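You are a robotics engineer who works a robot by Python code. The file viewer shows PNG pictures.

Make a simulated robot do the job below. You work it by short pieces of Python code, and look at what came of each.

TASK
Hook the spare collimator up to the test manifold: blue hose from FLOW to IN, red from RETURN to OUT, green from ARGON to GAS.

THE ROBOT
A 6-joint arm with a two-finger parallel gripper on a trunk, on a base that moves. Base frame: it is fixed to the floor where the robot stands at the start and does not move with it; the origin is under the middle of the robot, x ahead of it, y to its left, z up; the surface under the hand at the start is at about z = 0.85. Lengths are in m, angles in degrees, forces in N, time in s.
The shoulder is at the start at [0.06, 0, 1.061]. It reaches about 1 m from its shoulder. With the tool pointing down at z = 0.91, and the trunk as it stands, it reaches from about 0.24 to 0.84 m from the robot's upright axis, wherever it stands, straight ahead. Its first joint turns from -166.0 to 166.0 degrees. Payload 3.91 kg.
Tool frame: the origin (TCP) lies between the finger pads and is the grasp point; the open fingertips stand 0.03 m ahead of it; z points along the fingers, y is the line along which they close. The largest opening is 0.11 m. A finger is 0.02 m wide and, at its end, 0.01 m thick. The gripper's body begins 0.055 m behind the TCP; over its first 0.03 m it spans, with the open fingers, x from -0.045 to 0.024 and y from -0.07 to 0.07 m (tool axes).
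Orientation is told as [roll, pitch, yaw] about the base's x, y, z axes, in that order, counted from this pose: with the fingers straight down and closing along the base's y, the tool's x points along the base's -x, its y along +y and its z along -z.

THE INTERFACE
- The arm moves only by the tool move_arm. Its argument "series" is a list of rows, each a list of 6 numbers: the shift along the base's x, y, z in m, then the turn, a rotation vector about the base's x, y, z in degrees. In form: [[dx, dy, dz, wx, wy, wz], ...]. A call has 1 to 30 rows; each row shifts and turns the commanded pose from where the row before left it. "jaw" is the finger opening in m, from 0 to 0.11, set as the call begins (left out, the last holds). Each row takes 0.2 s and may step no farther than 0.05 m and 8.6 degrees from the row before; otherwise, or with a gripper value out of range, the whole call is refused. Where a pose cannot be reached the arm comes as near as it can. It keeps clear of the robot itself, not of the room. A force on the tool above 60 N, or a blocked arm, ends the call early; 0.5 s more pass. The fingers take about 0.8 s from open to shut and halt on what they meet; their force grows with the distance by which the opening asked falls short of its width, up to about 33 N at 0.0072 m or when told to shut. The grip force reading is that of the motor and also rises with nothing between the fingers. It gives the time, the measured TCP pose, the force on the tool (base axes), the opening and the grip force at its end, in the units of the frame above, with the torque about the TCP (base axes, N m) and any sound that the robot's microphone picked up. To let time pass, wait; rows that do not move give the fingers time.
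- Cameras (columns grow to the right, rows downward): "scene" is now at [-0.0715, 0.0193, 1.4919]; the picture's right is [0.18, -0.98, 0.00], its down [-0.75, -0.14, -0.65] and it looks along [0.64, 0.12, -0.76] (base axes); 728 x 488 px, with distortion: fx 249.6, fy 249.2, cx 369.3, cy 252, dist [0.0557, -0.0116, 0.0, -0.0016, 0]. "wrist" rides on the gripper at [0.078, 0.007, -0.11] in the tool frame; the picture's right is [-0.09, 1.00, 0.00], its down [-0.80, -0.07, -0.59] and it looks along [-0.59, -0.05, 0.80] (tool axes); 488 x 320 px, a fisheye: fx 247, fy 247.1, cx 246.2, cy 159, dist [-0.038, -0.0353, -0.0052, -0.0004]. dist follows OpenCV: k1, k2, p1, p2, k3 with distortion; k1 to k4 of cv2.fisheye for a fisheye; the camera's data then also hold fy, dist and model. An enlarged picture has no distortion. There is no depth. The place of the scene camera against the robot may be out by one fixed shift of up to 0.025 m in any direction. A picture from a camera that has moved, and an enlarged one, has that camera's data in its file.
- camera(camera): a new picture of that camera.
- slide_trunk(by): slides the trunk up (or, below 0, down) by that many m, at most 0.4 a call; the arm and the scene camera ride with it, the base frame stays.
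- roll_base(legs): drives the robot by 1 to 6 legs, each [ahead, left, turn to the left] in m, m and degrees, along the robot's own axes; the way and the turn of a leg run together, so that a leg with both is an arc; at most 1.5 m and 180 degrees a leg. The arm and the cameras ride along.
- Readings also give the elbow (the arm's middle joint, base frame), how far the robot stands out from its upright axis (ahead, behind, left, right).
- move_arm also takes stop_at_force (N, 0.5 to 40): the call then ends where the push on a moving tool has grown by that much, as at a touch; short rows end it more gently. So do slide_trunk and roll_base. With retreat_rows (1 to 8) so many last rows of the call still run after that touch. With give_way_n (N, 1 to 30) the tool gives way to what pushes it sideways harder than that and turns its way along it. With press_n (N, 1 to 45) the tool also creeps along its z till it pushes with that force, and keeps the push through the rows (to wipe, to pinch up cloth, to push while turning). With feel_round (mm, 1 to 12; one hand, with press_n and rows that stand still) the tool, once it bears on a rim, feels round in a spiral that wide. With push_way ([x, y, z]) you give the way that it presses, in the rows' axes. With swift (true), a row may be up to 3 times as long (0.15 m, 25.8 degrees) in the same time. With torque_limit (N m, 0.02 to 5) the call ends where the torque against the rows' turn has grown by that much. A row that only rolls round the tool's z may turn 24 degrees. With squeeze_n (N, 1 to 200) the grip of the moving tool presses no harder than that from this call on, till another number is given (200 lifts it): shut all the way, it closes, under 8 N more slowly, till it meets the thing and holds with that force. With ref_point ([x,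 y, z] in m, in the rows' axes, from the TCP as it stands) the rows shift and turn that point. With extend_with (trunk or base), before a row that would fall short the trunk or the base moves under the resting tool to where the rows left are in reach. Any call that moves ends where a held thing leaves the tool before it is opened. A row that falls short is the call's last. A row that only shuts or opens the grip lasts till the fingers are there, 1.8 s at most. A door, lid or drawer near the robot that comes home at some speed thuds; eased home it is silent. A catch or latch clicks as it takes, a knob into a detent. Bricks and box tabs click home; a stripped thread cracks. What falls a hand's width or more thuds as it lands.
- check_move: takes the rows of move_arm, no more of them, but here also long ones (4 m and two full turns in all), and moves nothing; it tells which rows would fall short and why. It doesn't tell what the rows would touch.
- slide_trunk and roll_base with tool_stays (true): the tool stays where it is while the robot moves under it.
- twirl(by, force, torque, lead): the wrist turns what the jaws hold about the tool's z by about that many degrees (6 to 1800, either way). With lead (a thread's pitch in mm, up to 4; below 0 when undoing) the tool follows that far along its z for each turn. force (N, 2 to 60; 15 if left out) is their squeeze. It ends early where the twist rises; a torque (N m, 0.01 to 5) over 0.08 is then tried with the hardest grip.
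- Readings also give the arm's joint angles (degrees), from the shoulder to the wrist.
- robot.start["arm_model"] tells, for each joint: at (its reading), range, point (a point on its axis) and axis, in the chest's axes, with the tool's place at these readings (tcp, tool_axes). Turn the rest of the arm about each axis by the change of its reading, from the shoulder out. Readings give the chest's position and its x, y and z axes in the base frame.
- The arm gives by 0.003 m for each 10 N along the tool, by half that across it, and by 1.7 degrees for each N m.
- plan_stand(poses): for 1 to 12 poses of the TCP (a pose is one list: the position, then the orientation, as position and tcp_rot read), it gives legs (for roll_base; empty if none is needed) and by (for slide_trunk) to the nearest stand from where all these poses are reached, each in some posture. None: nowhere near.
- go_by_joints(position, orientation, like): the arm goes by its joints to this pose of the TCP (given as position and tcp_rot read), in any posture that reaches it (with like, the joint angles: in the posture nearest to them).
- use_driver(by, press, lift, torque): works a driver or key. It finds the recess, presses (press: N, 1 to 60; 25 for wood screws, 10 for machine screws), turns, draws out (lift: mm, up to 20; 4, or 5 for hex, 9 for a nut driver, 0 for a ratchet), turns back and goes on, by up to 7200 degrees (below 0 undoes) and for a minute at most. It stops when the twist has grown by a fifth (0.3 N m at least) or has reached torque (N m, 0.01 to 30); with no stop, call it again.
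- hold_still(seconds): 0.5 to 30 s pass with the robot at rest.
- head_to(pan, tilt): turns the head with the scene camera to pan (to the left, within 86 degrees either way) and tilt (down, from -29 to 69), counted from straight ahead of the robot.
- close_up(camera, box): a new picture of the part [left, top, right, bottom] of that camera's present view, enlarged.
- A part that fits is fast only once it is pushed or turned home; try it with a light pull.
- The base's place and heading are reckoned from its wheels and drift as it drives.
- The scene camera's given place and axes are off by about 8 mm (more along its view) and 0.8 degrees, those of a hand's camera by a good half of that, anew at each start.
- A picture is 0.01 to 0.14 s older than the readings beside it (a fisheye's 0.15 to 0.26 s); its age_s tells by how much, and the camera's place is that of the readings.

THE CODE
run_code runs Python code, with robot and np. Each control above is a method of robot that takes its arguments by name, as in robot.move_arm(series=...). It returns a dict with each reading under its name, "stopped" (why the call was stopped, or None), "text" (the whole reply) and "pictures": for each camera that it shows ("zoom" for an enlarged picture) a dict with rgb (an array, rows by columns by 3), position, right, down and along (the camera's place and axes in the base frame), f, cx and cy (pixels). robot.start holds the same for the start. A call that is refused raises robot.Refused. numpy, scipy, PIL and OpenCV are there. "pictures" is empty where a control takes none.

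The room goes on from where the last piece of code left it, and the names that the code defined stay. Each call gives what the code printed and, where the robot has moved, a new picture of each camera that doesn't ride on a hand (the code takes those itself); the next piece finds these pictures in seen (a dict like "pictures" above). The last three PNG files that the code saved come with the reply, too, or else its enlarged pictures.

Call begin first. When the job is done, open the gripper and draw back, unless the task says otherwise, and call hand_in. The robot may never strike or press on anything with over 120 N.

Request:
begin()

```text
The code runs in /workdir/runs/start0.
t: 0.0
position: [0.217, 0.2893, 1.2174]
tcp_rot: [-0.1, 0.1, -0.1]
ft_force: [0.2, 0.4, -0.4]
torque: [-0.02, -0.03, -0.02]
width: 0.1098
finger_force: 0.1
joint angles: [-72.7, 2.0, 0.0, 91.1, 0.0, 86.8, 72.8]
elbow: [0.05, -0.0317, 1.4934]
trunk travel left (down, up): [-0.476, 0.064]
robot x, y, heading: [-0.0007, -0.0002, 0.0]
stands out: [0.28, 0.28, 0.359, 0.28]
chest position: [-0.0008, 0.0009, 1.0601]
chest axes: [[1.0, 0.0, 0.0002], [0.0, 1.0, -0.0006], [-0.0002, 0.0006, 1.0]]
head pan, tilt: [10.5, 49.4]
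at 0 s; pictures: scene
```

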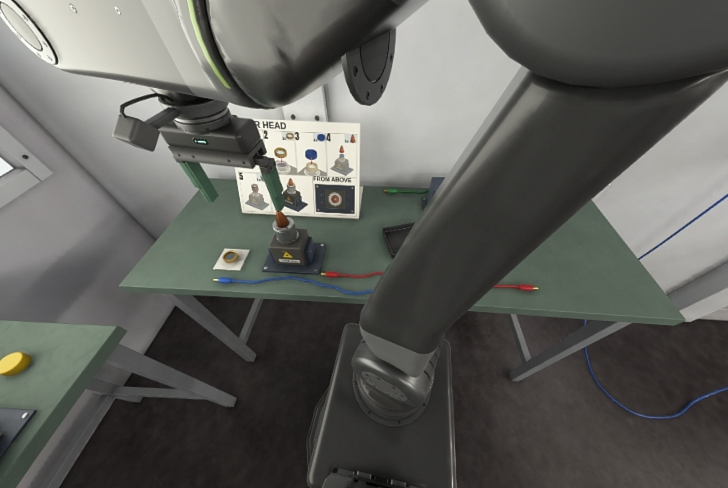

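```python
from PIL import Image
import json
for k,v in robot.start.items():
    if k not in('pictures',): print(k, v)
r=robot.camera(camera='wrist')
p=r['pictures']['wrist']
print({k:v for k,v in p.items() if k!='rgb'})
Image.fromarray(p['rgb']).resize((976,640),Image.LANCZOS).save('w.png')
r=robot.camera(camera='scene')
p=r['pictures']['scene']
print({k:v for k,v in p.items() if k!='rgb'})
Image.fromarray(p['rgb']).resize((1456,976),Image.LANCZOS).save('s.png')
```

```text
stopped None
text t: 0.0
position: [0.217, 0.2893, 1.2174]
tcp_rot: [-0.1, 0.1, -0.1]
ft_force: [0.2, 0.4, -0.4]
torque: [-0.02, -0.03, -0.02]
width: 0.1098
finger_force: 0.1
joint angles: [-72.7, 2.0, 0.0, 91.1, 0.0, 86.8, 72.8]
elbow: [0.05, -0.0317, 1.4934]
trunk travel left (down, up): [-0.476, 0.064]
robot x, y, heading: [-0.0007, -0.0002, 0.0]
stands out: [0.28, 0.28, 0.359, 0.28]
chest position: [-0.0008, 0.0009, 1.0601]
chest axes: [[1.0, 0.0, 0.0002], [0.0, 1.0, -0.0006], [-0.0002, 0.0006, 1.0]]
head pan, tilt: [10.5, 49.4]
t 0.0
position [0.217, 0.2893, 1.2174]
tcp_rot [-0.1, 0.1, -0.1]
ft_force [0.2, 0.4, -0.4]
torque [-0.02, -0.03, -0.02]
width 0.1098
finger_force 0.1
joint angles [-72.7, 2.0, 0.0, 91.1, 0.0, 86.8, 72.8]
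elbow [0.05, -0.0317, 1.4934]
trunk travel left (down, up) [-0.476, 0.064]
robot x, y, heading [-0.0007, -0.0002, 0.0]
stands out [0.28, 0.28, 0.359, 0.28]
chest position [-0.0008, 0.0009, 1.0601]
chest axes [[1.0, 0.0, 0.0002], [0.0, 1.0, -0.0006], [-0.0002, 0.0006, 1.0]]
head pan, tilt [10.5, 49.4]
arm_model {'at': [-72.74, 2.0, 0.0, 91.15, -0.01, 86.83, 72.81], 'range': [[-164.0, 164.0], [-84.0, 118.0], [0.0, 0.0], [2.0, 152.0], [-164.0, 164.0], [-115.0, 115.0], [-172.0, 172.0]], 'point': [[0.0602, -0.0005, -0.1799], [0.0603, -0.0006, 0.0001], [0.0616, 0.0036, 0.129], [0.05, -0.0342, 0.4316], [0.0833, 0.073, 0.3754], [0.218, 0.2871, 0.362], [0.218, 0.2872, 0.292]], 'axis': [[-0.0002, 0.0006, -1.0], [-0.955, 0.2967, 0.0004], [0.0, 0.0, 0.0], [-0.955, 0.2967, 0.0004], [0.2962, 0.9536, -0.0544], [-0.955, 0.2967, 0.0003], [0.0, 0.0009, -1.0]], 'slides': [False, False, False, False, False, False, False], 'tcp': [0.218, 0.2873, 0.157], 'tool_axes': [[-1.0, 0.0011, 0.0], [0.0011, 1.0, 0.0009], [0.0, 0.0009, -1.0]]}
{'position': array([0.1407, 0.2955, 1.3272]), 'right': array([8.92e-02, 9.96e-01, 8.00e-04]), 'down': array([ 0.8004, -0.0722,  0.5951]), 'along': array([ 0.5928, -0.0524, -0.8037]), 'f': 247.0, 'cx': 246.2, 'cy': 159.0, 'fy': 247.1, 'dist': array([-0.038 , -0.0353, -0.0052, -0.0004]), 'model': 'fisheye', 'age_s': 0.169}
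{'position': array([-0.0715,  0.0193,  1.4919]), 'right': array([ 1.829e-01, -9.831e-01,  6.000e-04]), 'down': array([-0.7467, -0.1394, -0.6504]), 'along': array([ 0.6395,  0.1185, -0.7596]), 'f': 249.6, 'cx': 369.3, 'cy': 252.0, 'fy': 249.2, 'dist': array([ 0.0557, -0.0116,  0.    , -0.0016,  0.    ]), 'model': 'radial', 'age_s': 0.05}
at 0 s; pictures: w.png, s.png
```

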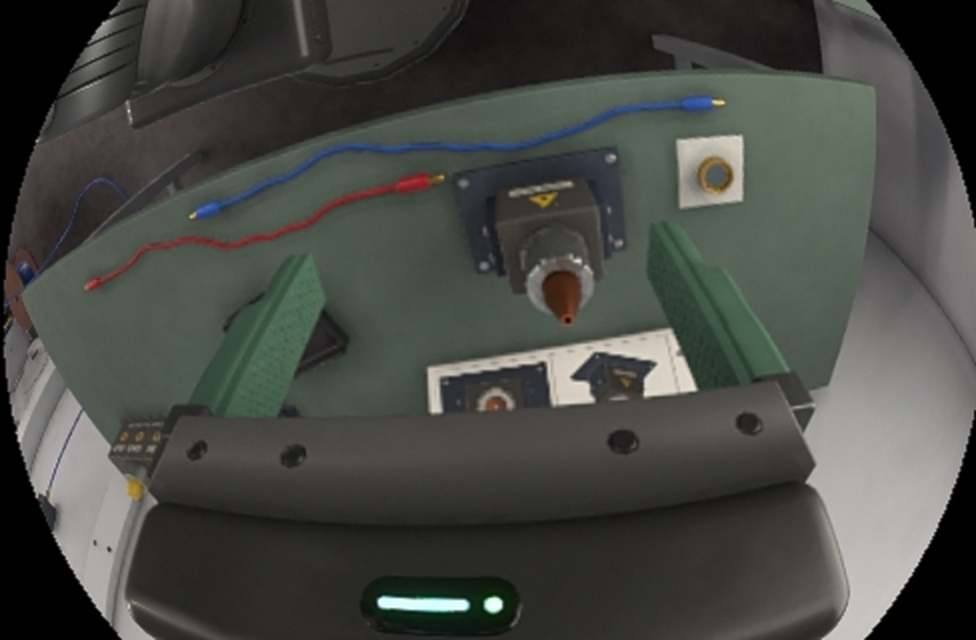

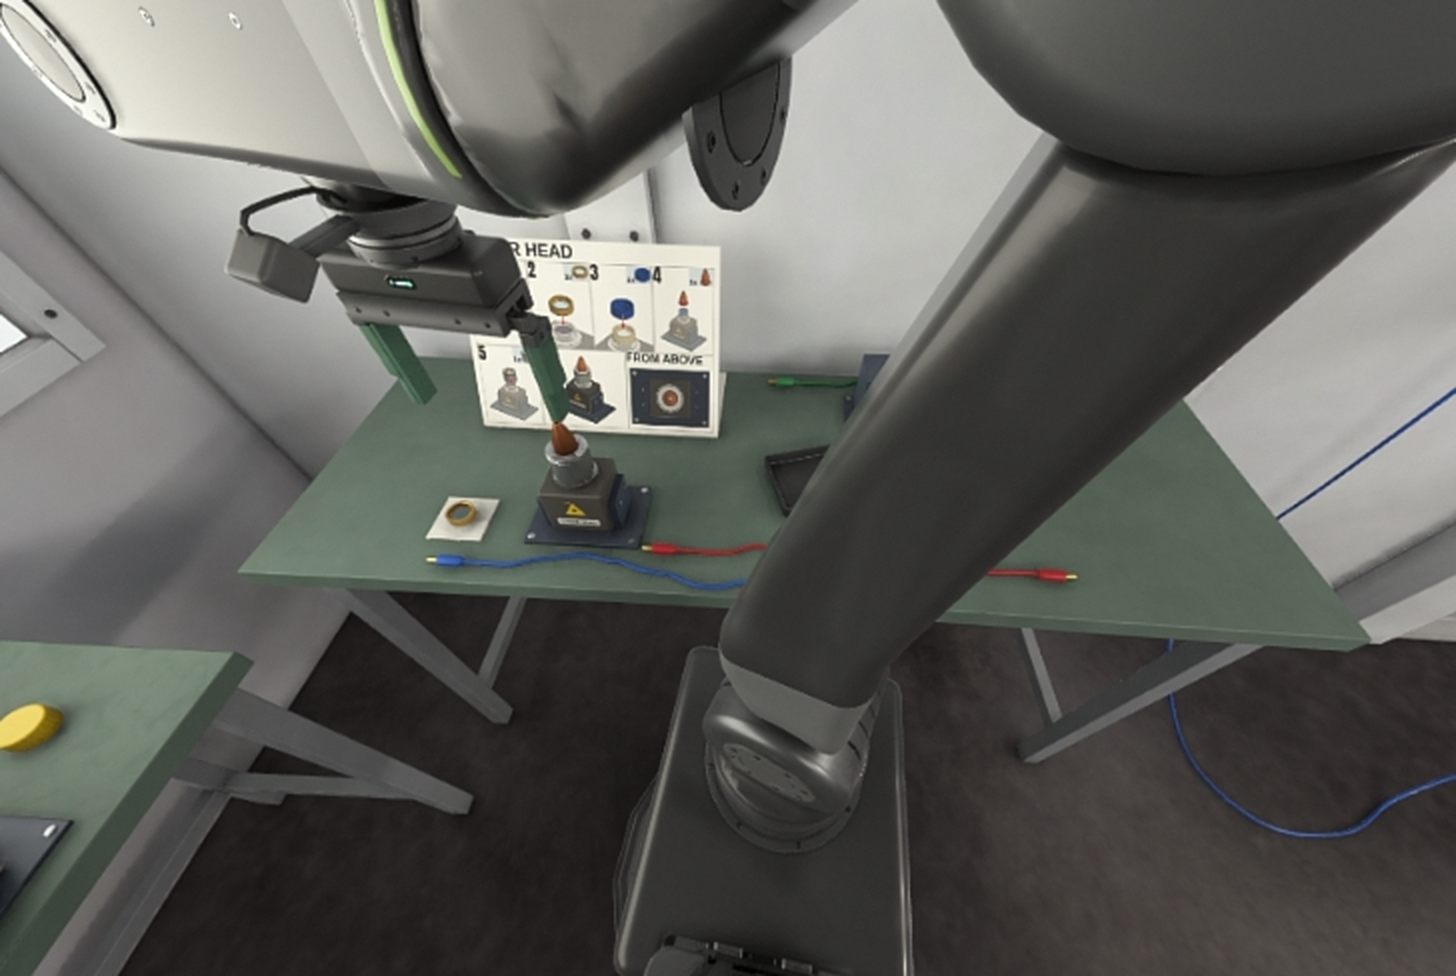

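```python
import cv2
from scipy.spatial.transform import Rotation as Rot
np.set_printoptions(precision=4,suppress=True,linewidth=150)
R0=np.diag([-1.,1,-1])
def rotm(rpy): return Rot.from_euler('xyz',rpy,degrees=True).as_matrix()@R0
def rpy(R): return Rot.from_matrix(R@R0.T).as_euler('xyz',degrees=True)
def Kof(p): return np.array([[p['f'],0,p['cx']],[0,p.get('fy',p['f']),p['cy']],[0,0,1.]])
def ray(p,uv):
    uv=np.array(uv,float).reshape(1,1,2); K=Kof(p); m=p.get('model')
    if m=='fisheye': n=cv2.fisheye.undistortPoints(uv,K,np.array(p['dist'],float))
    elif p.get('dist') is not None: n=cv2.undistortPoints(uv,K,np.array(p['dist'],float))
    else: n=cv2.undistortPoints(uv,K,None)
    x,y=n.ravel(); d=x*np.array(p['right'])+y*np.array(p['down'])+np.array(p['along'])
    return np.array(p['position']),d/np.linalg.norm(d)
def onz(p,uv,z):
    o,d=ray(p,uv); return o+d*(z-o[2])/d[2]
def proj(p,X):
    X=np.array(X,float).reshape(-1,3)-p['position']
    C=np.stack([X@p['right'],X@p['down'],X@p['along']],1).reshape(-1,1,3); K=Kof(p); m=p.get('model')
    if m=='fisheye': uv,_=cv2.fisheye.projectPoints(C,np.zeros(3),np.zeros(3),K,np.array(p['dist'],float))
    else: uv,_=cv2.projectPoints(C,np.zeros(3),np.zeros(3),K,np.array(p['dist'],float) if p.get('dist') is not None else None)
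    return uv.reshape(-1,2)
def tri(*obs):
    A=np.zeros((3,3));b=np.zeros(3);rs=[]
    for p,uv in obs:
        o,d=ray(p,uv);M=np.eye(3)-np.outer(d,d);A+=M;b+=M@o;rs.append((o,M))
    X=np.linalg.solve(A,b)
    return X,[round(float(np.linalg.norm(M@(X-o)))*1000,1) for o,M in rs]
S0=p
for n,uv in dict(tl=(240,572),tr=(1368,638),bl=(420,357),br=(1185,400),bluetip=(428,561),redtip1=(643,548),redtip2=(1076,577),greentip=(768,383),head=(585,545),card1=(485,426),card2=(718,436),tray=(767,460),side=(250,658)).items():
    print(n,onz(S0,np.array(uv)/2,0.85))
```

```text
tl [0.2076 0.8083 0.85  ]
tr [ 0.3923 -0.7412  0.85  ]
bl [0.7582 0.8816 0.85  ]
br [ 0.8983 -0.7013  0.85  ]
bluetip [0.2712 0.5597 0.85  ]
redtip1 [0.3519 0.2502 0.85  ]
redtip2 [ 0.4206 -0.3971  0.85  ]
greentip [0.8143 0.12   0.85  ]
head [0.3411 0.3411 0.85  ]
card1 [0.5737 0.6334 0.85  ]
card2 [0.6304 0.1896 0.85  ]
tray [0.5829 0.0878 0.85  ]
side [0.0956 0.6906 0.85  ]
at 0 s; pictures: none, as the robot has not moved
```

```python
last=robot.start
def upd(r):
    global last
    if 'position' in r: last=r
    return r
def brief(r):
    print('t',r['t'],'pos',r['position'],'rot',r['tcp_rot'],'F',r['ft_force'],'T',r['torque'],'w',r['width'],'gf',r['finger_force'],'stop',r['stopped'])
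    for l in r['text'].split('\n'):
        if not any(l.startswith(k) for k in ('t:','position','tcp_rot','ft_force','torque:','width','finger_force','elbow','trunk travel','robot x','stands out','chest','head pan')): print('  ',l)
cmdP=np.array(last['position']);cmdR=rotm([0,0,0])
def rows_to(P0,Ra,P1,Rb,step=0.04,astep=7,nmin=1):
    d=np.array(P1)-P0; w=Rot.from_matrix(Rb@Ra.T).as_rotvec(degrees=True)
    n=max(nmin,int(np.ceil(np.linalg.norm(d)/step-1e-9)),int(np.ceil(np.linalg.norm(w)/astep-1e-9)))
    return [list(d/n)+list(w/n) for _ in range(n)]
def goto(P=None,R=None,step=0.04,astep=7,quiet=False,**kw):
    P0=np.array(last['position']);Ra=rotm(last['tcp_rot'])
    P=P0 if P is None else np.array(P,float)
    if R is None: R=Ra
    R=np.array(R,float)
    if R.shape==(3,): R=rotm(R)
    rows=rows_to(P0,Ra,P,R,step,astep)
    for i in range(0,len(rows),30):
        r=upd(robot.move_arm(series=[[float(x) for x in q] for q in rows[i:i+30]],**kw))
        if r['stopped']: break
    if not quiet: brief(r)
    return r
def wr(name='w.png',s=2):
    r=robot.camera(camera='wrist');p=r['pictures']['wrist']
    if name: Image.fromarray(p['rgb']).resize((488*s,320*s),Image.LANCZOS).save(name)
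    return p
def sc(name='s.png',s=2):
    r=robot.camera(camera='scene');p=r['pictures']['scene']
    if name: Image.fromarray(p['rgb']).resize((728*s,488*s),Image.LANCZOS).save(name)
    return p
def zoom(cam,box,name='z.png'):
    r=robot.close_up(camera=cam,box=[int(b) for b in box]);p=r['pictures']['zoom']
    if name: Image.fromarray(p['rgb']).save(name)
    return p
W0=wr(None)
goto([0.40,0.15,1.25],[0,0,0])
goto([0.45,-0.1,1.25],[0,-20,0])
W1=wr()
```

```text
t 1.9 pos [0.4004, 0.149, 1.2495] rot [-0.1, 0.1, 0.0] F [0.0, -0.3, 0.8] T [0.01, -0.03, 0.0] w 0.1098 gf 0.1 stop None
   joint angles: [-33.6, 7.2, 0.0, 81.0, 0.0, 91.8, 33.6]
   joints allow a turn about the tool's z of: [130.0, -200.0]
t 3.8 pos [0.4511, -0.0989, 1.2519] rot [0.4, -20.0, -0.2] F [-0.4, -0.5, -0.2] T [-0.04, -0.02, 0.02] w 0.1098 gf 0.1 stop None
   joint angles: [6.4, 2.4, 0.0, 87.0, 2.6, 70.6, -6.7]
   joints allow a turn about the tool's z of: [180.0, -160.0]
at 4 s; pictures: scene, w.png
```

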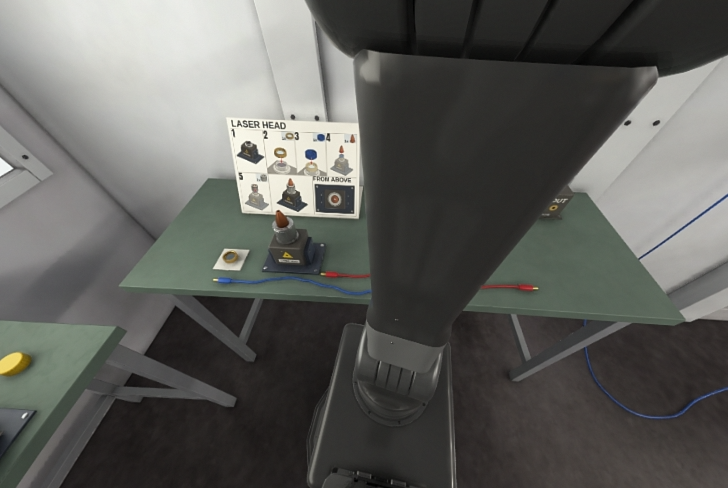

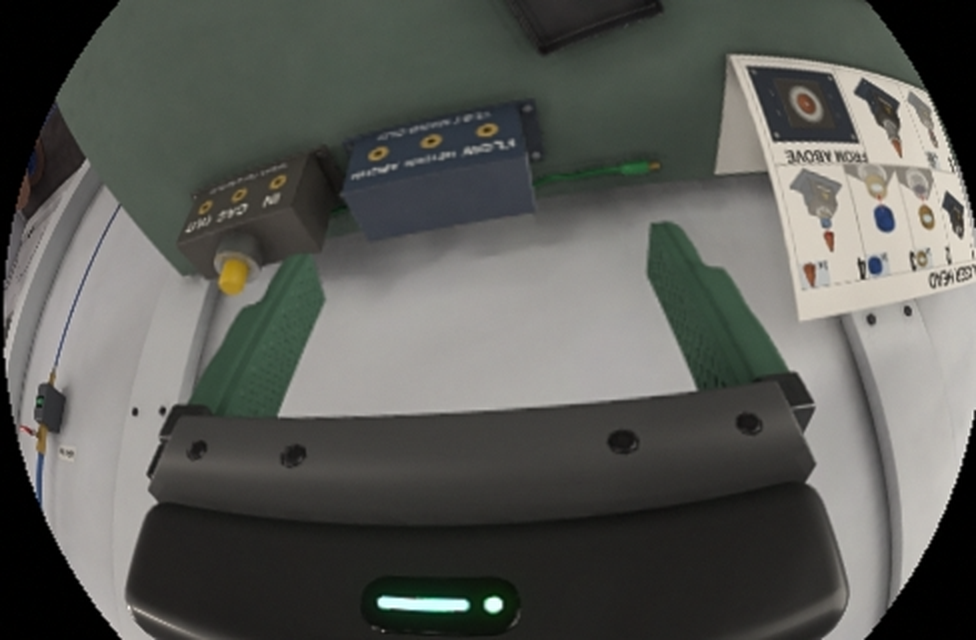

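```python
def rot180(name):
    Image.open(name).rotate(180).save(name)
Z1=zoom('wrist',[160,30,280,130],'z1.png');rot180('z1.png')
Z2=zoom('wrist',[70,60,190,160],'z2.png');rot180('z2.png')
print({k:v for k,v in Z1.items() if k!='rgb'},Z1['rgb'].shape)
goto([0.45,-0.1,1.25],[0,10,0])
W2=wr()
```

```text
{'position': array([ 0.3376, -0.0933,  1.3267]), 'right': array([0.0828, 0.996 , 0.035 ]), 'down': array([ 0.5485, -0.0748,  0.8329]), 'along': array([ 0.8321, -0.0498, -0.5524]), 'f': 855.2, 'cx': 355.4, 'cy': 560.4, 'age_s': 0.194} (488, 488, 3)
t 5.4 pos [0.4493, -0.1014, 1.2484] rot [-0.2, 9.5, 0.3] F [0.4, 0.2, 0.0] T [-0.05, -0.03, -0.01] w 0.1098 gf 0.0 stop None
   joint angles: [4.7, 15.8, 0.0, 72.3, -1.0, 101.4, -5.1]
   joints allow a turn about the tool's z of: [170.0, -160.0]
at 5 s; pictures: scene, z1.png, z2.png, w.png
```

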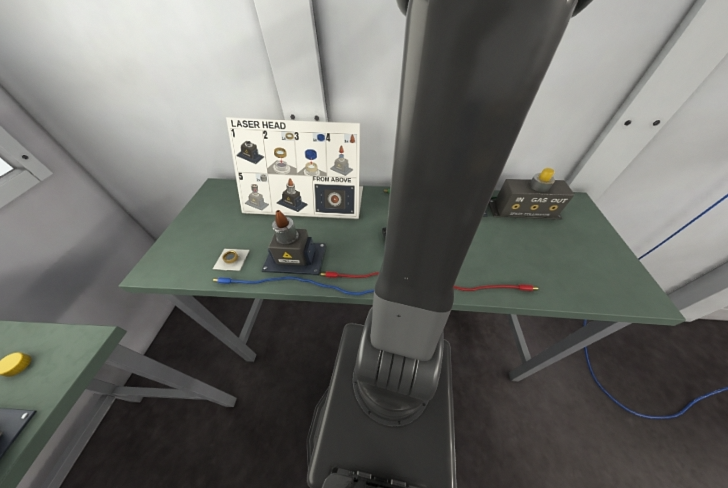

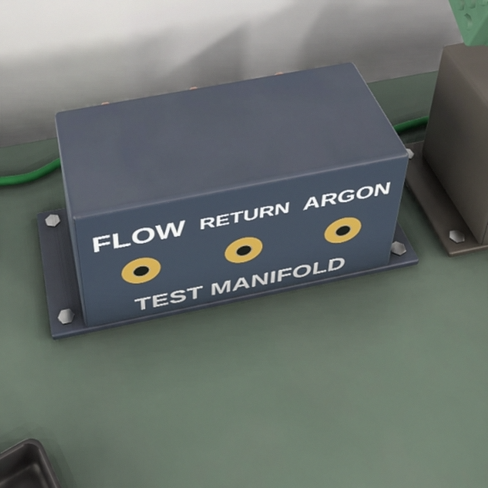

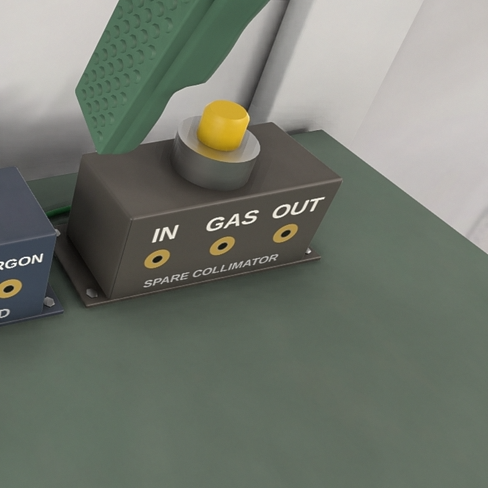

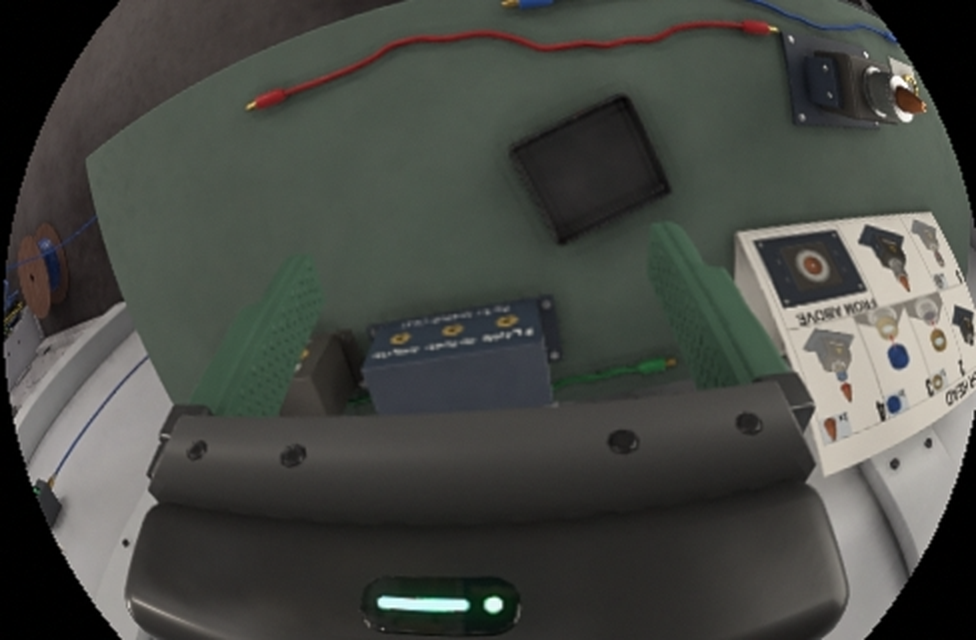

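```python
def un180(uv,n=488): return (n-1-uv[0],n-1-uv[1])
h=lambda uv:(np.array(uv)+.5)/2-.5
print('redtipL',tri((W0,h((443,178))),(W2,h((778,31)))),tri((W0,h((443,178))),(W2,h((778,31))),(S0,h((643,548)))))
print('redtipR',tri((W2,h((247,107))),(S0,h((1076,577)))))
print('bluetipR',tri((W0,h((190,217))),(W2,h((503,4)))))
print('FLOW',tri((Z1,un180((141,270))),(W2,h((507,321)))))
print('RET',tri((Z1,un180((243,250))),(W2,h((453,330)))))
print('ARG',tri((Z1,un180((343,230))),(W2,h((400,339)))))
S1=seen['scene']
print('IN',tri((Z2,un180((157,259))),(S1,(515.5,207))))
print('GAS',tri((Z2,un180((222,245))),(S1,(534,207.5))))
print('OUT',tri((Z2,un180((285,233))),(S1,(552,208))))
print('green',tri((W1,h((662,166))),(W2,h((675,362))),(S0,h((768,383)))))
goto([0.55,-0.3,1.25],[0,10,0])
W3=wr('w3.png')
goto([0.66,-0.3,1.22],[0,15,0])
W4=wr('w4.png')
```

```text
redtipL (array([0.3059, 0.2313, 0.8624]), [0.1, 0.1]) (array([0.3103, 0.2297, 0.8851]), [12.5, 11.0, 16.9])
redtipR (array([ 0.3674, -0.3481,  0.9193]), [3.0, 3.0])
bluetipR (array([ 0.3009, -0.0843,  0.8597]), [1.4, 1.4])
FLOW (array([ 0.6423, -0.108 ,  0.8843]), [0.6, 0.6])
RET (array([ 0.649 , -0.1693,  0.8844]), [0.7, 0.7])
ARG (array([ 0.6566, -0.232 ,  0.8839]), [0.6, 0.6])
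IN (array([ 0.5711, -0.2879,  1.0188]), [3.7, 3.7])
GAS (array([ 0.5834, -0.3397,  1.0125]), [6.1, 6.1])
OUT (array([ 0.5932, -0.3902,  1.008 ]), [7.6, 7.6])
green (array([0.6906, 0.0903, 0.9212]), [15.4, 10.6, 23.6])
t 7.0 pos [0.5504, -0.3018, 1.249] rot [0.3, 10.2, -0.2] F [-0.6, -0.3, 0.7] T [-0.01, 0.0, -0.03] w 0.1098 gf 0.1 stop None
   joint angles: [23.7, 40.3, 0.0, 37.7, -4.1, 111.3, -24.6]
   joints allow a turn about the tool's z of: [190.0, -140.0]
t 8.5 pos [0.5876, -0.2972, 1.2386] rot [-0.1, 11.7, -0.2] F [0.0, -0.7, 0.1] T [0.0, 0.0, -0.01] w 0.1098 gf 0.1 stop None
   joint angles: [21.8, 46.5, 0.0, 29.0, -4.8, 115.2, -23.2]
   out of reach, approached as far as the arm can: row 2 (row 2: joint 5 at its end (1 is at the shoulder); short by 0.036 m and 2.0 degrees)
   joints allow a turn about the tool's z of: [190.0, -140.0]
at 8 s; pictures: scene, w3.png, w4.png
```

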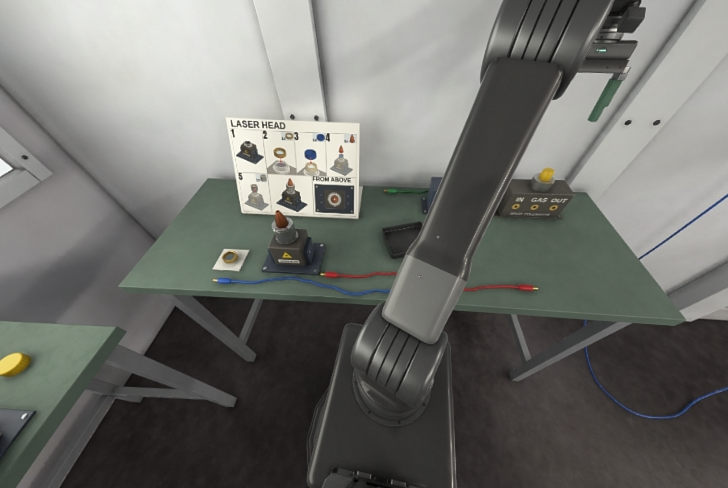

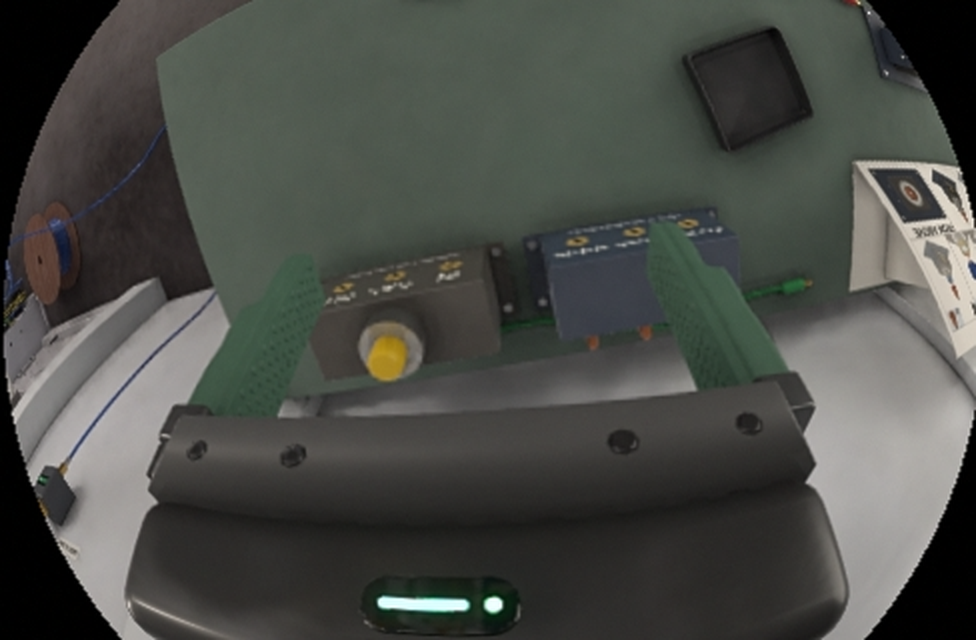

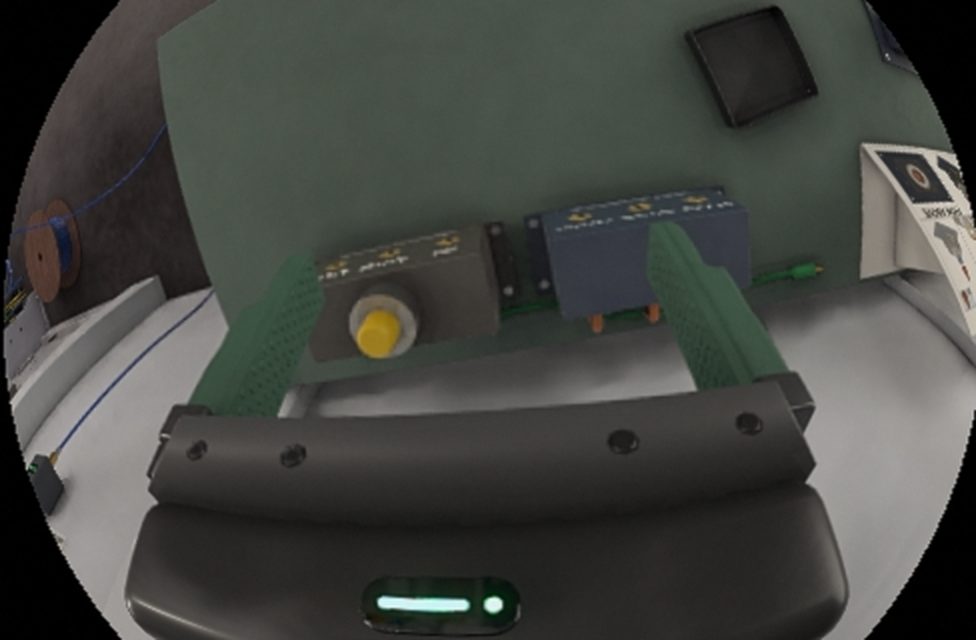

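```python
from PIL import ImageDraw
def ortho(p,z=0.85,xr=(0.15,0.9),yr=(-0.75,0.8),res=0.0012,grid=0.1):
    xs=np.arange(xr[1],xr[0],-res);ys=np.arange(yr[1],yr[0],-res)
    X,Y=np.meshgrid(xs,ys,indexing='ij');P=np.stack([X,Y,np.full_like(X,z)],-1).reshape(-1,3)
    uv=proj(p,P).reshape(len(xs),len(ys),2).astype(np.float32)
    fr=((P-p['position'])@p['along']).reshape(X.shape)>0.01
    im=cv2.remap(p['rgb'],uv[...,0],uv[...,1],cv2.INTER_CUBIC);im[~fr]=0
    I=Image.fromarray(im);d=ImageDraw.Draw(I)
    if grid:
        for x in np.arange(np.ceil(xr[0]/grid)*grid,xr[1],grid):
            v=(xr[1]-x)/res;d.line([(0,v),(I.width,v)],fill=(255,255,0),width=1);d.text((2,v),'%.2f'%x,fill=(255,255,0))
        for y in np.arange(np.ceil(yr[0]/grid)*grid,yr[1],grid):
            u=(yr[1]-y)/res;d.line([(u,0),(u,I.height)],fill=(255,255,0),width=1);d.text((u+2,2),'%.2f'%y,fill=(255,255,0))
    return I
ortho(W0).save('o0.png');ortho(W2).save('o2.png');ortho(W4).save('o4.png')
```

```text
at 8 s; pictures: o0.png, o2.png, o4.png
```

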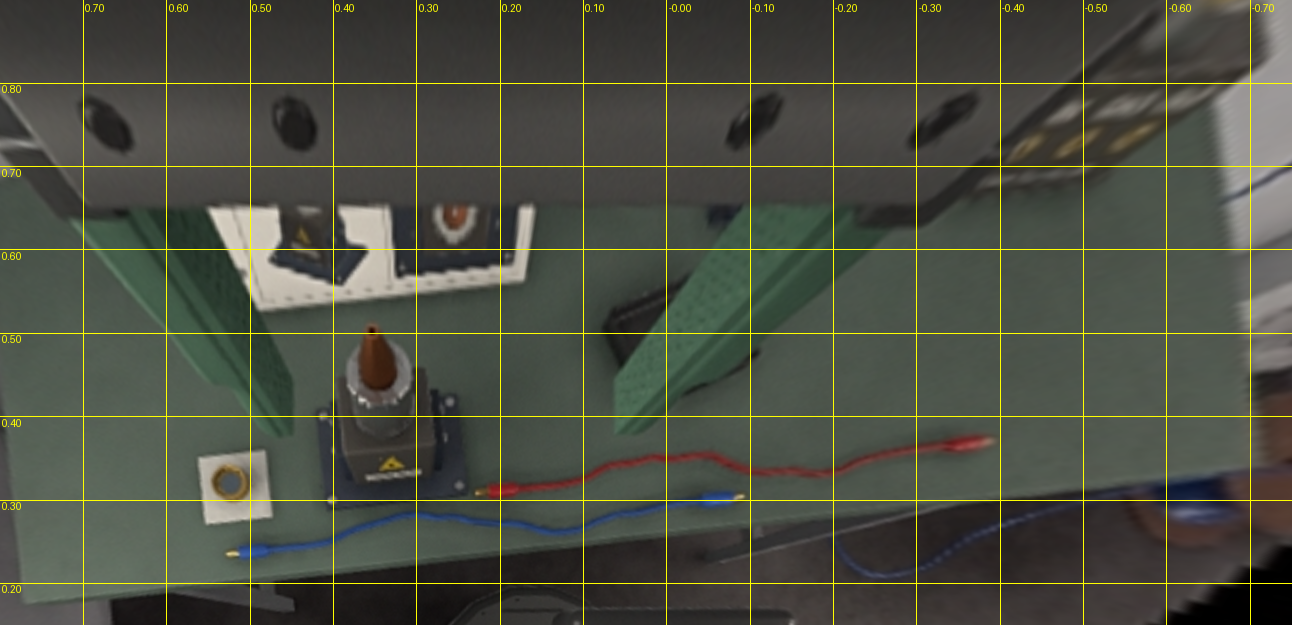

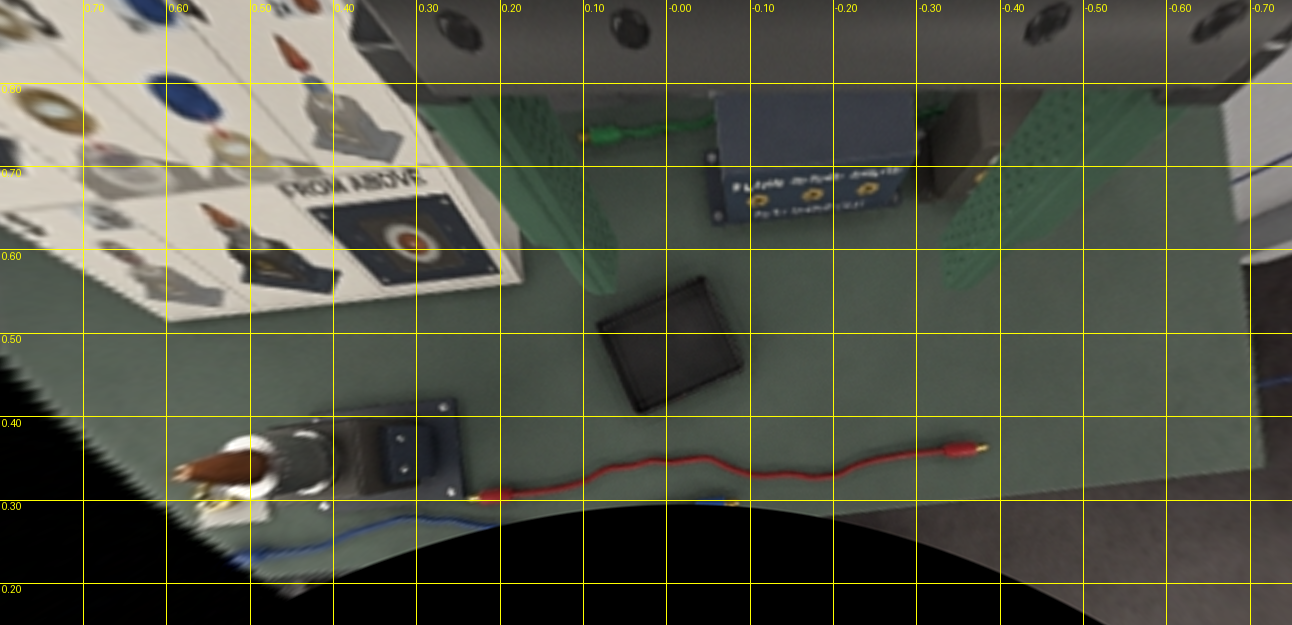

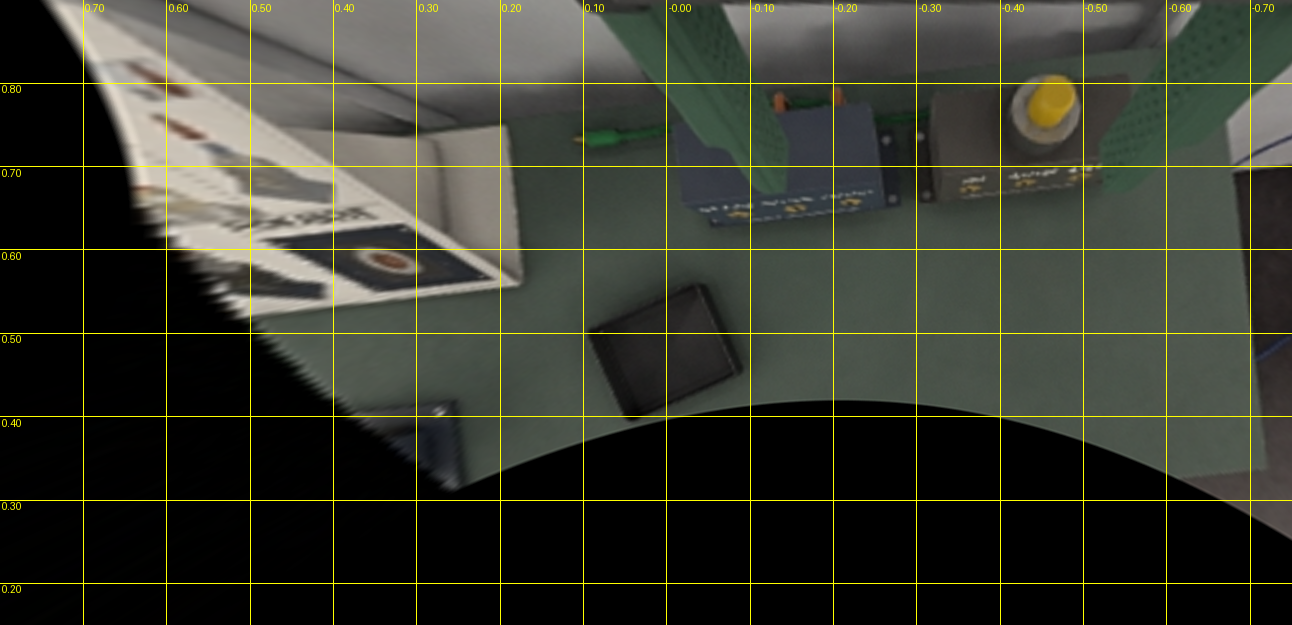

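```python
print('wallbolts',tri((W1,h((871,320))),(W2,h((895,464)))),tri((W1,h((908,311))),(W2,h((929,443)))))
SOCK={'FLOW':np.array([0.6423,-0.108,0.8843]),'RET':np.array([0.649,-0.1693,0.8844]),'ARG':np.array([0.6566,-0.232,0.8839])}
for n,a,b in (('IN',(157,259),(451,265)),('GAS',(222,245),(395,276)),('OUT',(285,233),(344,287))):
    X,e=tri((Z2,un180(a)),(W3,h(b)));print(n,X,e);SOCK[n]=X
def rings(p,minA=60):
    im=p['rgb'];hsv=cv2.cvtColor(im,cv2.COLOR_RGB2HSV)
    m=((hsv[...,0]>14)&(hsv[...,0]<32)&(hsv[...,1]>80)&(hsv[...,2]>80)).astype(np.uint8)
    cs,hi=cv2.findContours(m,cv2.RETR_CCOMP,cv2.CHAIN_APPROX_NONE);out=[]
    for i,c in enumerate(cs):
        if hi[0][i][3]==-1 and hi[0][i][2]!=-1 and cv2.contourArea(c)>minA and len(c)>=10:
            e=cv2.fitEllipse(c);A=np.pi*e[1][0]*e[1][1]/4
            if abs(cv2.contourArea(c)/A-1)>0.03: continue
            j=hi[0][i][2];best=None
            while j!=-1:
                if best is None or cv2.contourArea(cs[j])>cv2.contourArea(cs[best]):best=j
                j=hi[0][j][0]
            if len(cs[best])<8: continue
            ei=cv2.fitEllipse(cs[best])
            if np.hypot(ei[0][0]-e[0][0],ei[0][1]-e[0][1])>0.15*e[1][1]: continue
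            out.append((np.array(ei[0]),e,ei))
    return out
def boxat(uv,n=82):
    l=int(np.clip(round(uv[0]-n/2),0,488-n));t=int(np.clip(round(uv[1]-n/2),0,320-n));return [l,t,l+n,t+n]
OBS=[]
def observe(names=None,tag=None):
    w=wr(None);got=[]
    for n in (names or SOCK):
        uv=proj(w,SOCK[n])[0]
        if not(25<uv[0]<463 and 8<uv[1]<200): continue
        z=zoom('wrist',boxat(uv),None);e=proj(z,SOCK[n])[0]
        rs=rings(z)
        if not rs: continue
        c=min(rs,key=lambda r:np.linalg.norm(r[0]-e))
        d=np.linalg.norm(SOCK[n]-z['position'])
        if np.linalg.norm(c[0]-e)/z['f']*d<0.022:
            OBS.append(dict(n=n,p={k:v for k,v in z.items() if k!='rgb'},uv=c[0],e=c[1],ei=c[2],tag=tag));got.append(n)
    print(got)
    return w
for P,r_ in (([0.52,-0.33,1.10],[0,-10,6]),([0.50,-0.33,1.00],[0,-30,6]),([0.52,-0.17,0.98],[0,-20,6])):
    goto(P,r_,quiet=True);robot.hold_still(seconds=0.5);w=observe()
Image.fromarray(w['rgb']).resize((976,640),Image.LANCZOS).save('w.png')
brief(last)
```

```text
wallbolts (array([0.7842, 0.3792, 1.0778]), [1.2, 1.2]) (array([0.7785, 0.4723, 1.0748]), [1.4, 1.4])
IN [ 0.6613 -0.3592  0.897 ] [0.6, 0.6]
GAS [ 0.667  -0.4184  0.8995] [1.0, 1.0]
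OUT [ 0.6727 -0.4767  0.9008] [0.5, 0.5]
['FLOW', 'ARG', 'IN', 'GAS']
['FLOW', 'RET', 'ARG', 'IN', 'GAS']
['FLOW', 'RET', 'ARG', 'IN', 'GAS', 'OUT']
t 13.7 pos [0.5223, -0.171, 0.9788] rot [0.0, -19.8, 5.7] F [-0.1, -0.3, 0.4] T [0.02, 0.01, 0.0] w 0.1098 gf 0.0 stop None
   joint angles: [15.9, 32.2, 0.0, 97.0, 13.3, 32.9, -31.8]
   joints allow a turn about the tool's z of: [200.0, -140.0]
at 14 s; pictures: scene, w.png
```

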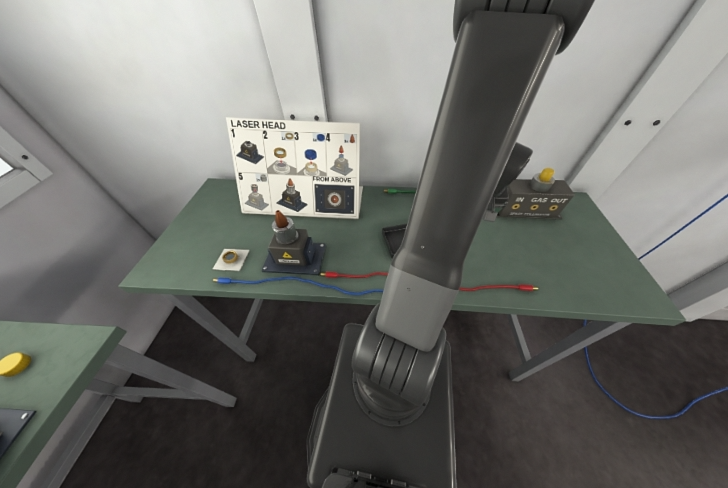

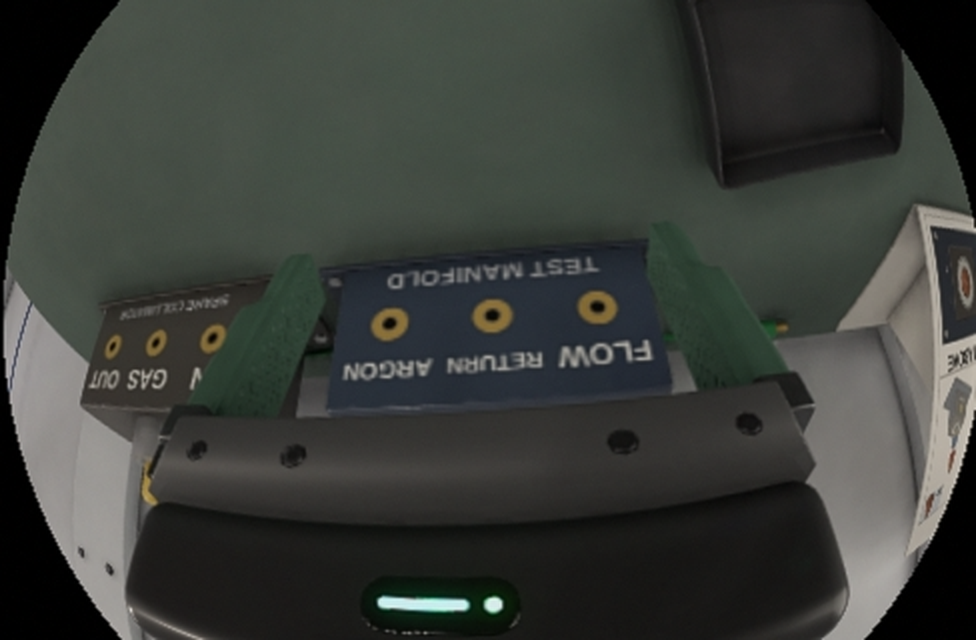

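```python
for P,r_ in (([0.56,-0.17,1.02],[0,5,6]),([0.55,-0.2,1.03],[0,-5,45]),([0.55,-0.30,1.05],[0,0,-35]),([0.55,-0.42,1.0],[0,-10,6]),([0.53,-0.45,1.02],[0,-10,45]),([0.52,-0.36,1.02],[25,-20,6]),([0.5,-0.3,1.05],[-20,-15,-20]),([0.45,-0.3,1.15],[0,0,6])):
    goto(P,r_,quiet=True);upd(robot.hold_still(seconds=0.5));print(last['position'],last['tcp_rot']);w=observe()
from scipy.optimize import least_squares
names=list(SOCK)
def corr(p,d):
    C=np.stack([p['right'],p['down'],p['along']],1)
    C2=C@Rot.from_rotvec(d[3:6]).as_matrix()
    q=dict(p);q['position']=p['position']+C@d[:3];q['right'],q['down'],q['along']=C2.T
    return q
def res(x,usef=False):
    out=[]
    for o in OBS:
        q=corr(o['p'],x[:6]);X=x[6+3*names.index(o['n']):][:3]
        oo,d=ray(q,o['uv']);v=X-oo;e=v-(v@d)*d
        out+=list(e*1000)
    return np.r_[out,x[:3]*1000/5*0.3,np.degrees(x[3:6])/0.5*0.3]
x0=np.r_[np.zeros(6),np.concatenate([SOCK[n] for n in names])]
s=least_squares(res,x0,loss='soft_l1',f_scale=0.5)
print('delta mm',s.x[:3]*1000,'deg',np.degrees(s.x[3:6]))
print(s.x[6:].reshape(-1,3))
e=np.linalg.norm(res(s.x)[:-6].reshape(-1,3),axis=1);print(np.round(e,2),len(e))
```

```text
[0.5573, -0.1695, 1.0201] [0.2, 4.7, 6.0]
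['FLOW', 'RET', 'ARG', 'GAS', 'OUT']
[0.551, -0.2011, 1.0303] [0.1, -4.9, 45.1]
['FLOW', 'RET', 'ARG', 'IN', 'GAS', 'OUT']
[0.5495, -0.298, 1.0501] [-0.2, 0.1, -34.9]
['RET', 'ARG', 'IN', 'GAS']
[0.55, -0.419, 0.9999] [0.0, -10.0, 5.8]
['IN', 'GAS', 'OUT']
[0.5296, -0.4512, 1.0201] [-0.2, -10.2, 45.1]
['IN', 'GAS']
[0.5211, -0.3598, 1.0199] [25.2, -19.7, 6.1]
['FLOW', 'RET', 'ARG', 'IN']
[0.5002, -0.2995, 1.0511] [-20.0, -15.1, -20.1]
['RET', 'ARG', 'IN', 'GAS', 'OUT']
[0.4506, -0.3004, 1.1494] [-0.3, -0.1, 6.2]
['RET', 'ARG', 'IN', 'GAS', 'OUT']
delta mm [ 5.2995 -0.2518 -0.1018] deg [-0.1844 -0.3235  0.403 ]
[[ 0.6356 -0.1037  0.901 ]
 [ 0.6416 -0.1636  0.9017]
 [ 0.648  -0.223   0.9016]
 [ 0.6618 -0.352   0.9014]
 [ 0.6674 -0.4115  0.9019]
 [ 0.673  -0.4706  0.9026]]
[0.39 0.2  0.34 0.72 0.74 1.27 1.29 1.35 1.52 1.27 1.14 1.04 0.76 0.69 0.6  1.11 0.94 0.91 1.05 1.02 0.42 0.33 0.14 0.16 0.23 0.08 0.14 0.16 0.2
 0.42 0.46 0.36 0.29 0.6  0.41 0.69 0.81 0.68 0.27 1.08 0.86 0.51 0.14 0.4  0.49 0.5  0.38 0.32 0.31] 49
at 34 s; pictures: scene, 113_zoom.png, 114_zoom.png, 115_zoom.png
```

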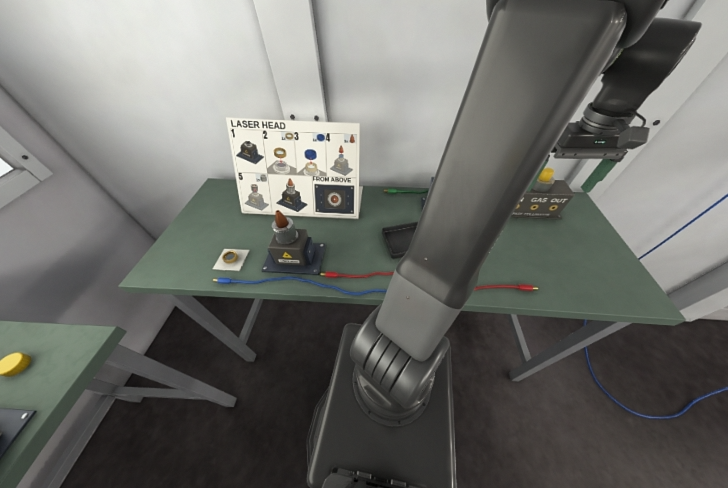

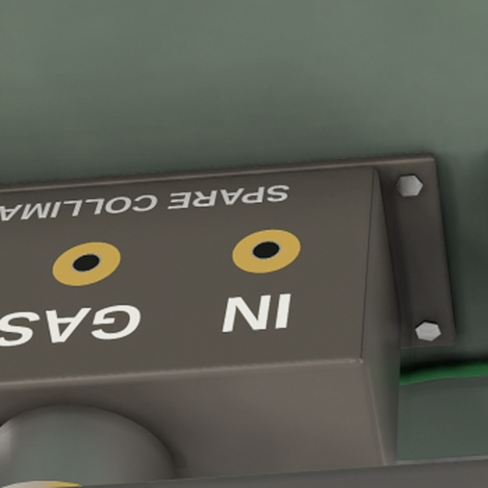

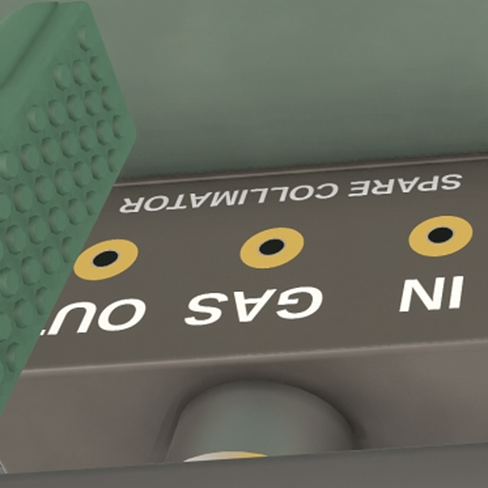

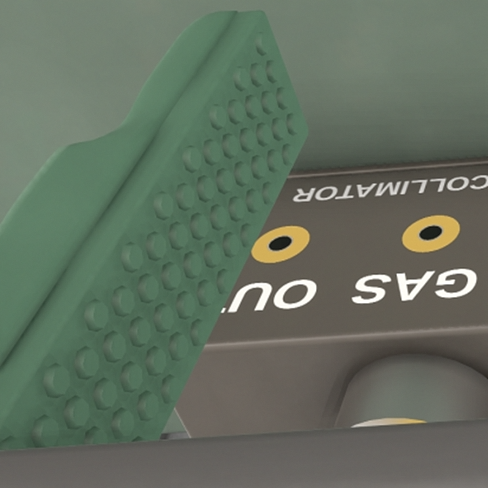

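```python
DELTA=s.x[:6].copy()
for i,n in enumerate(names): SOCK[n]=s.x[6+3*i:9+3*i].copy()
YAW=5.8;U=np.array([np.cos(np.radians(YAW)),np.sin(np.radians(YAW)),0]);V=np.array([-U[1],U[0],0]);ZZ=np.array([0,0,1.])
def cw(p): return corr(p,DELTA)
def wrc(name='w.png'): return cw(wr(name))
def zc(X,n=82,name='z.png',w=None):
    w=w or wrc(None)
    return cw(zoom('wrist',boxat(proj(w,X)[0],n),name))
def toolR(yaw,pitch=0,roll=0):
    # pitch<0: fingers lean toward the pin direction
    return Rot.from_euler('z',yaw,degrees=True).as_matrix()@Rot.from_euler('x',roll,degrees=True).as_matrix()@Rot.from_euler('y',pitch,degrees=True).as_matrix()@R0
print('wallbolts',tri((cw(W1),h((871,320))),(cw(W2),h((895,464)))),tri((cw(W1),h((908,311))),(cw(W2),h((929,443)))))
goto([0.36,-0.12,1.02],toolR(-40,0))
upd(robot.hold_still(seconds=0.5))
A1=zc([0.30,-0.065,0.858],100,'a1.png')
goto([0.31,-0.06,0.96],toolR(-84,0))
upd(robot.hold_still(seconds=0.5))
A2=zc([0.30,-0.065,0.858],120,'a2.png');w=wrc()
```

```text
wallbolts (array([0.7804, 0.3709, 1.0849]), [0.2, 0.2]) (array([0.7744, 0.4604, 1.0827]), [0.2, 0.2])
t 36.0 pos [0.3596, -0.1201, 1.0205] rot [0.2, 0.0, -40.2] F [0.8, -0.5, -0.1] T [0.03, -0.01, 0.02] w 0.1098 gf 0.1 stop None
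   joint angles: [10.3, 15.3, 0.0, 113.2, 0.3, 51.4, 29.7]
   joints allow a turn about the tool's z of: [140.0, -200.0]
t 38.3 pos [0.3101, -0.0591, 0.9588] rot [-0.3, -0.2, -84.4] F [0.2, 0.1, -0.5] T [0.01, 0.02, -0.01] w 0.1098 gf 0.1 stop None
   joint angles: [-1.5, 17.3, 0.0, 127.3, -0.5, 35.5, 86.2]
   joints allow a turn about the tool's z of: [80.0, -250.0]
at 39 s; pictures: scene, a1.png, a2.png, w.png
```

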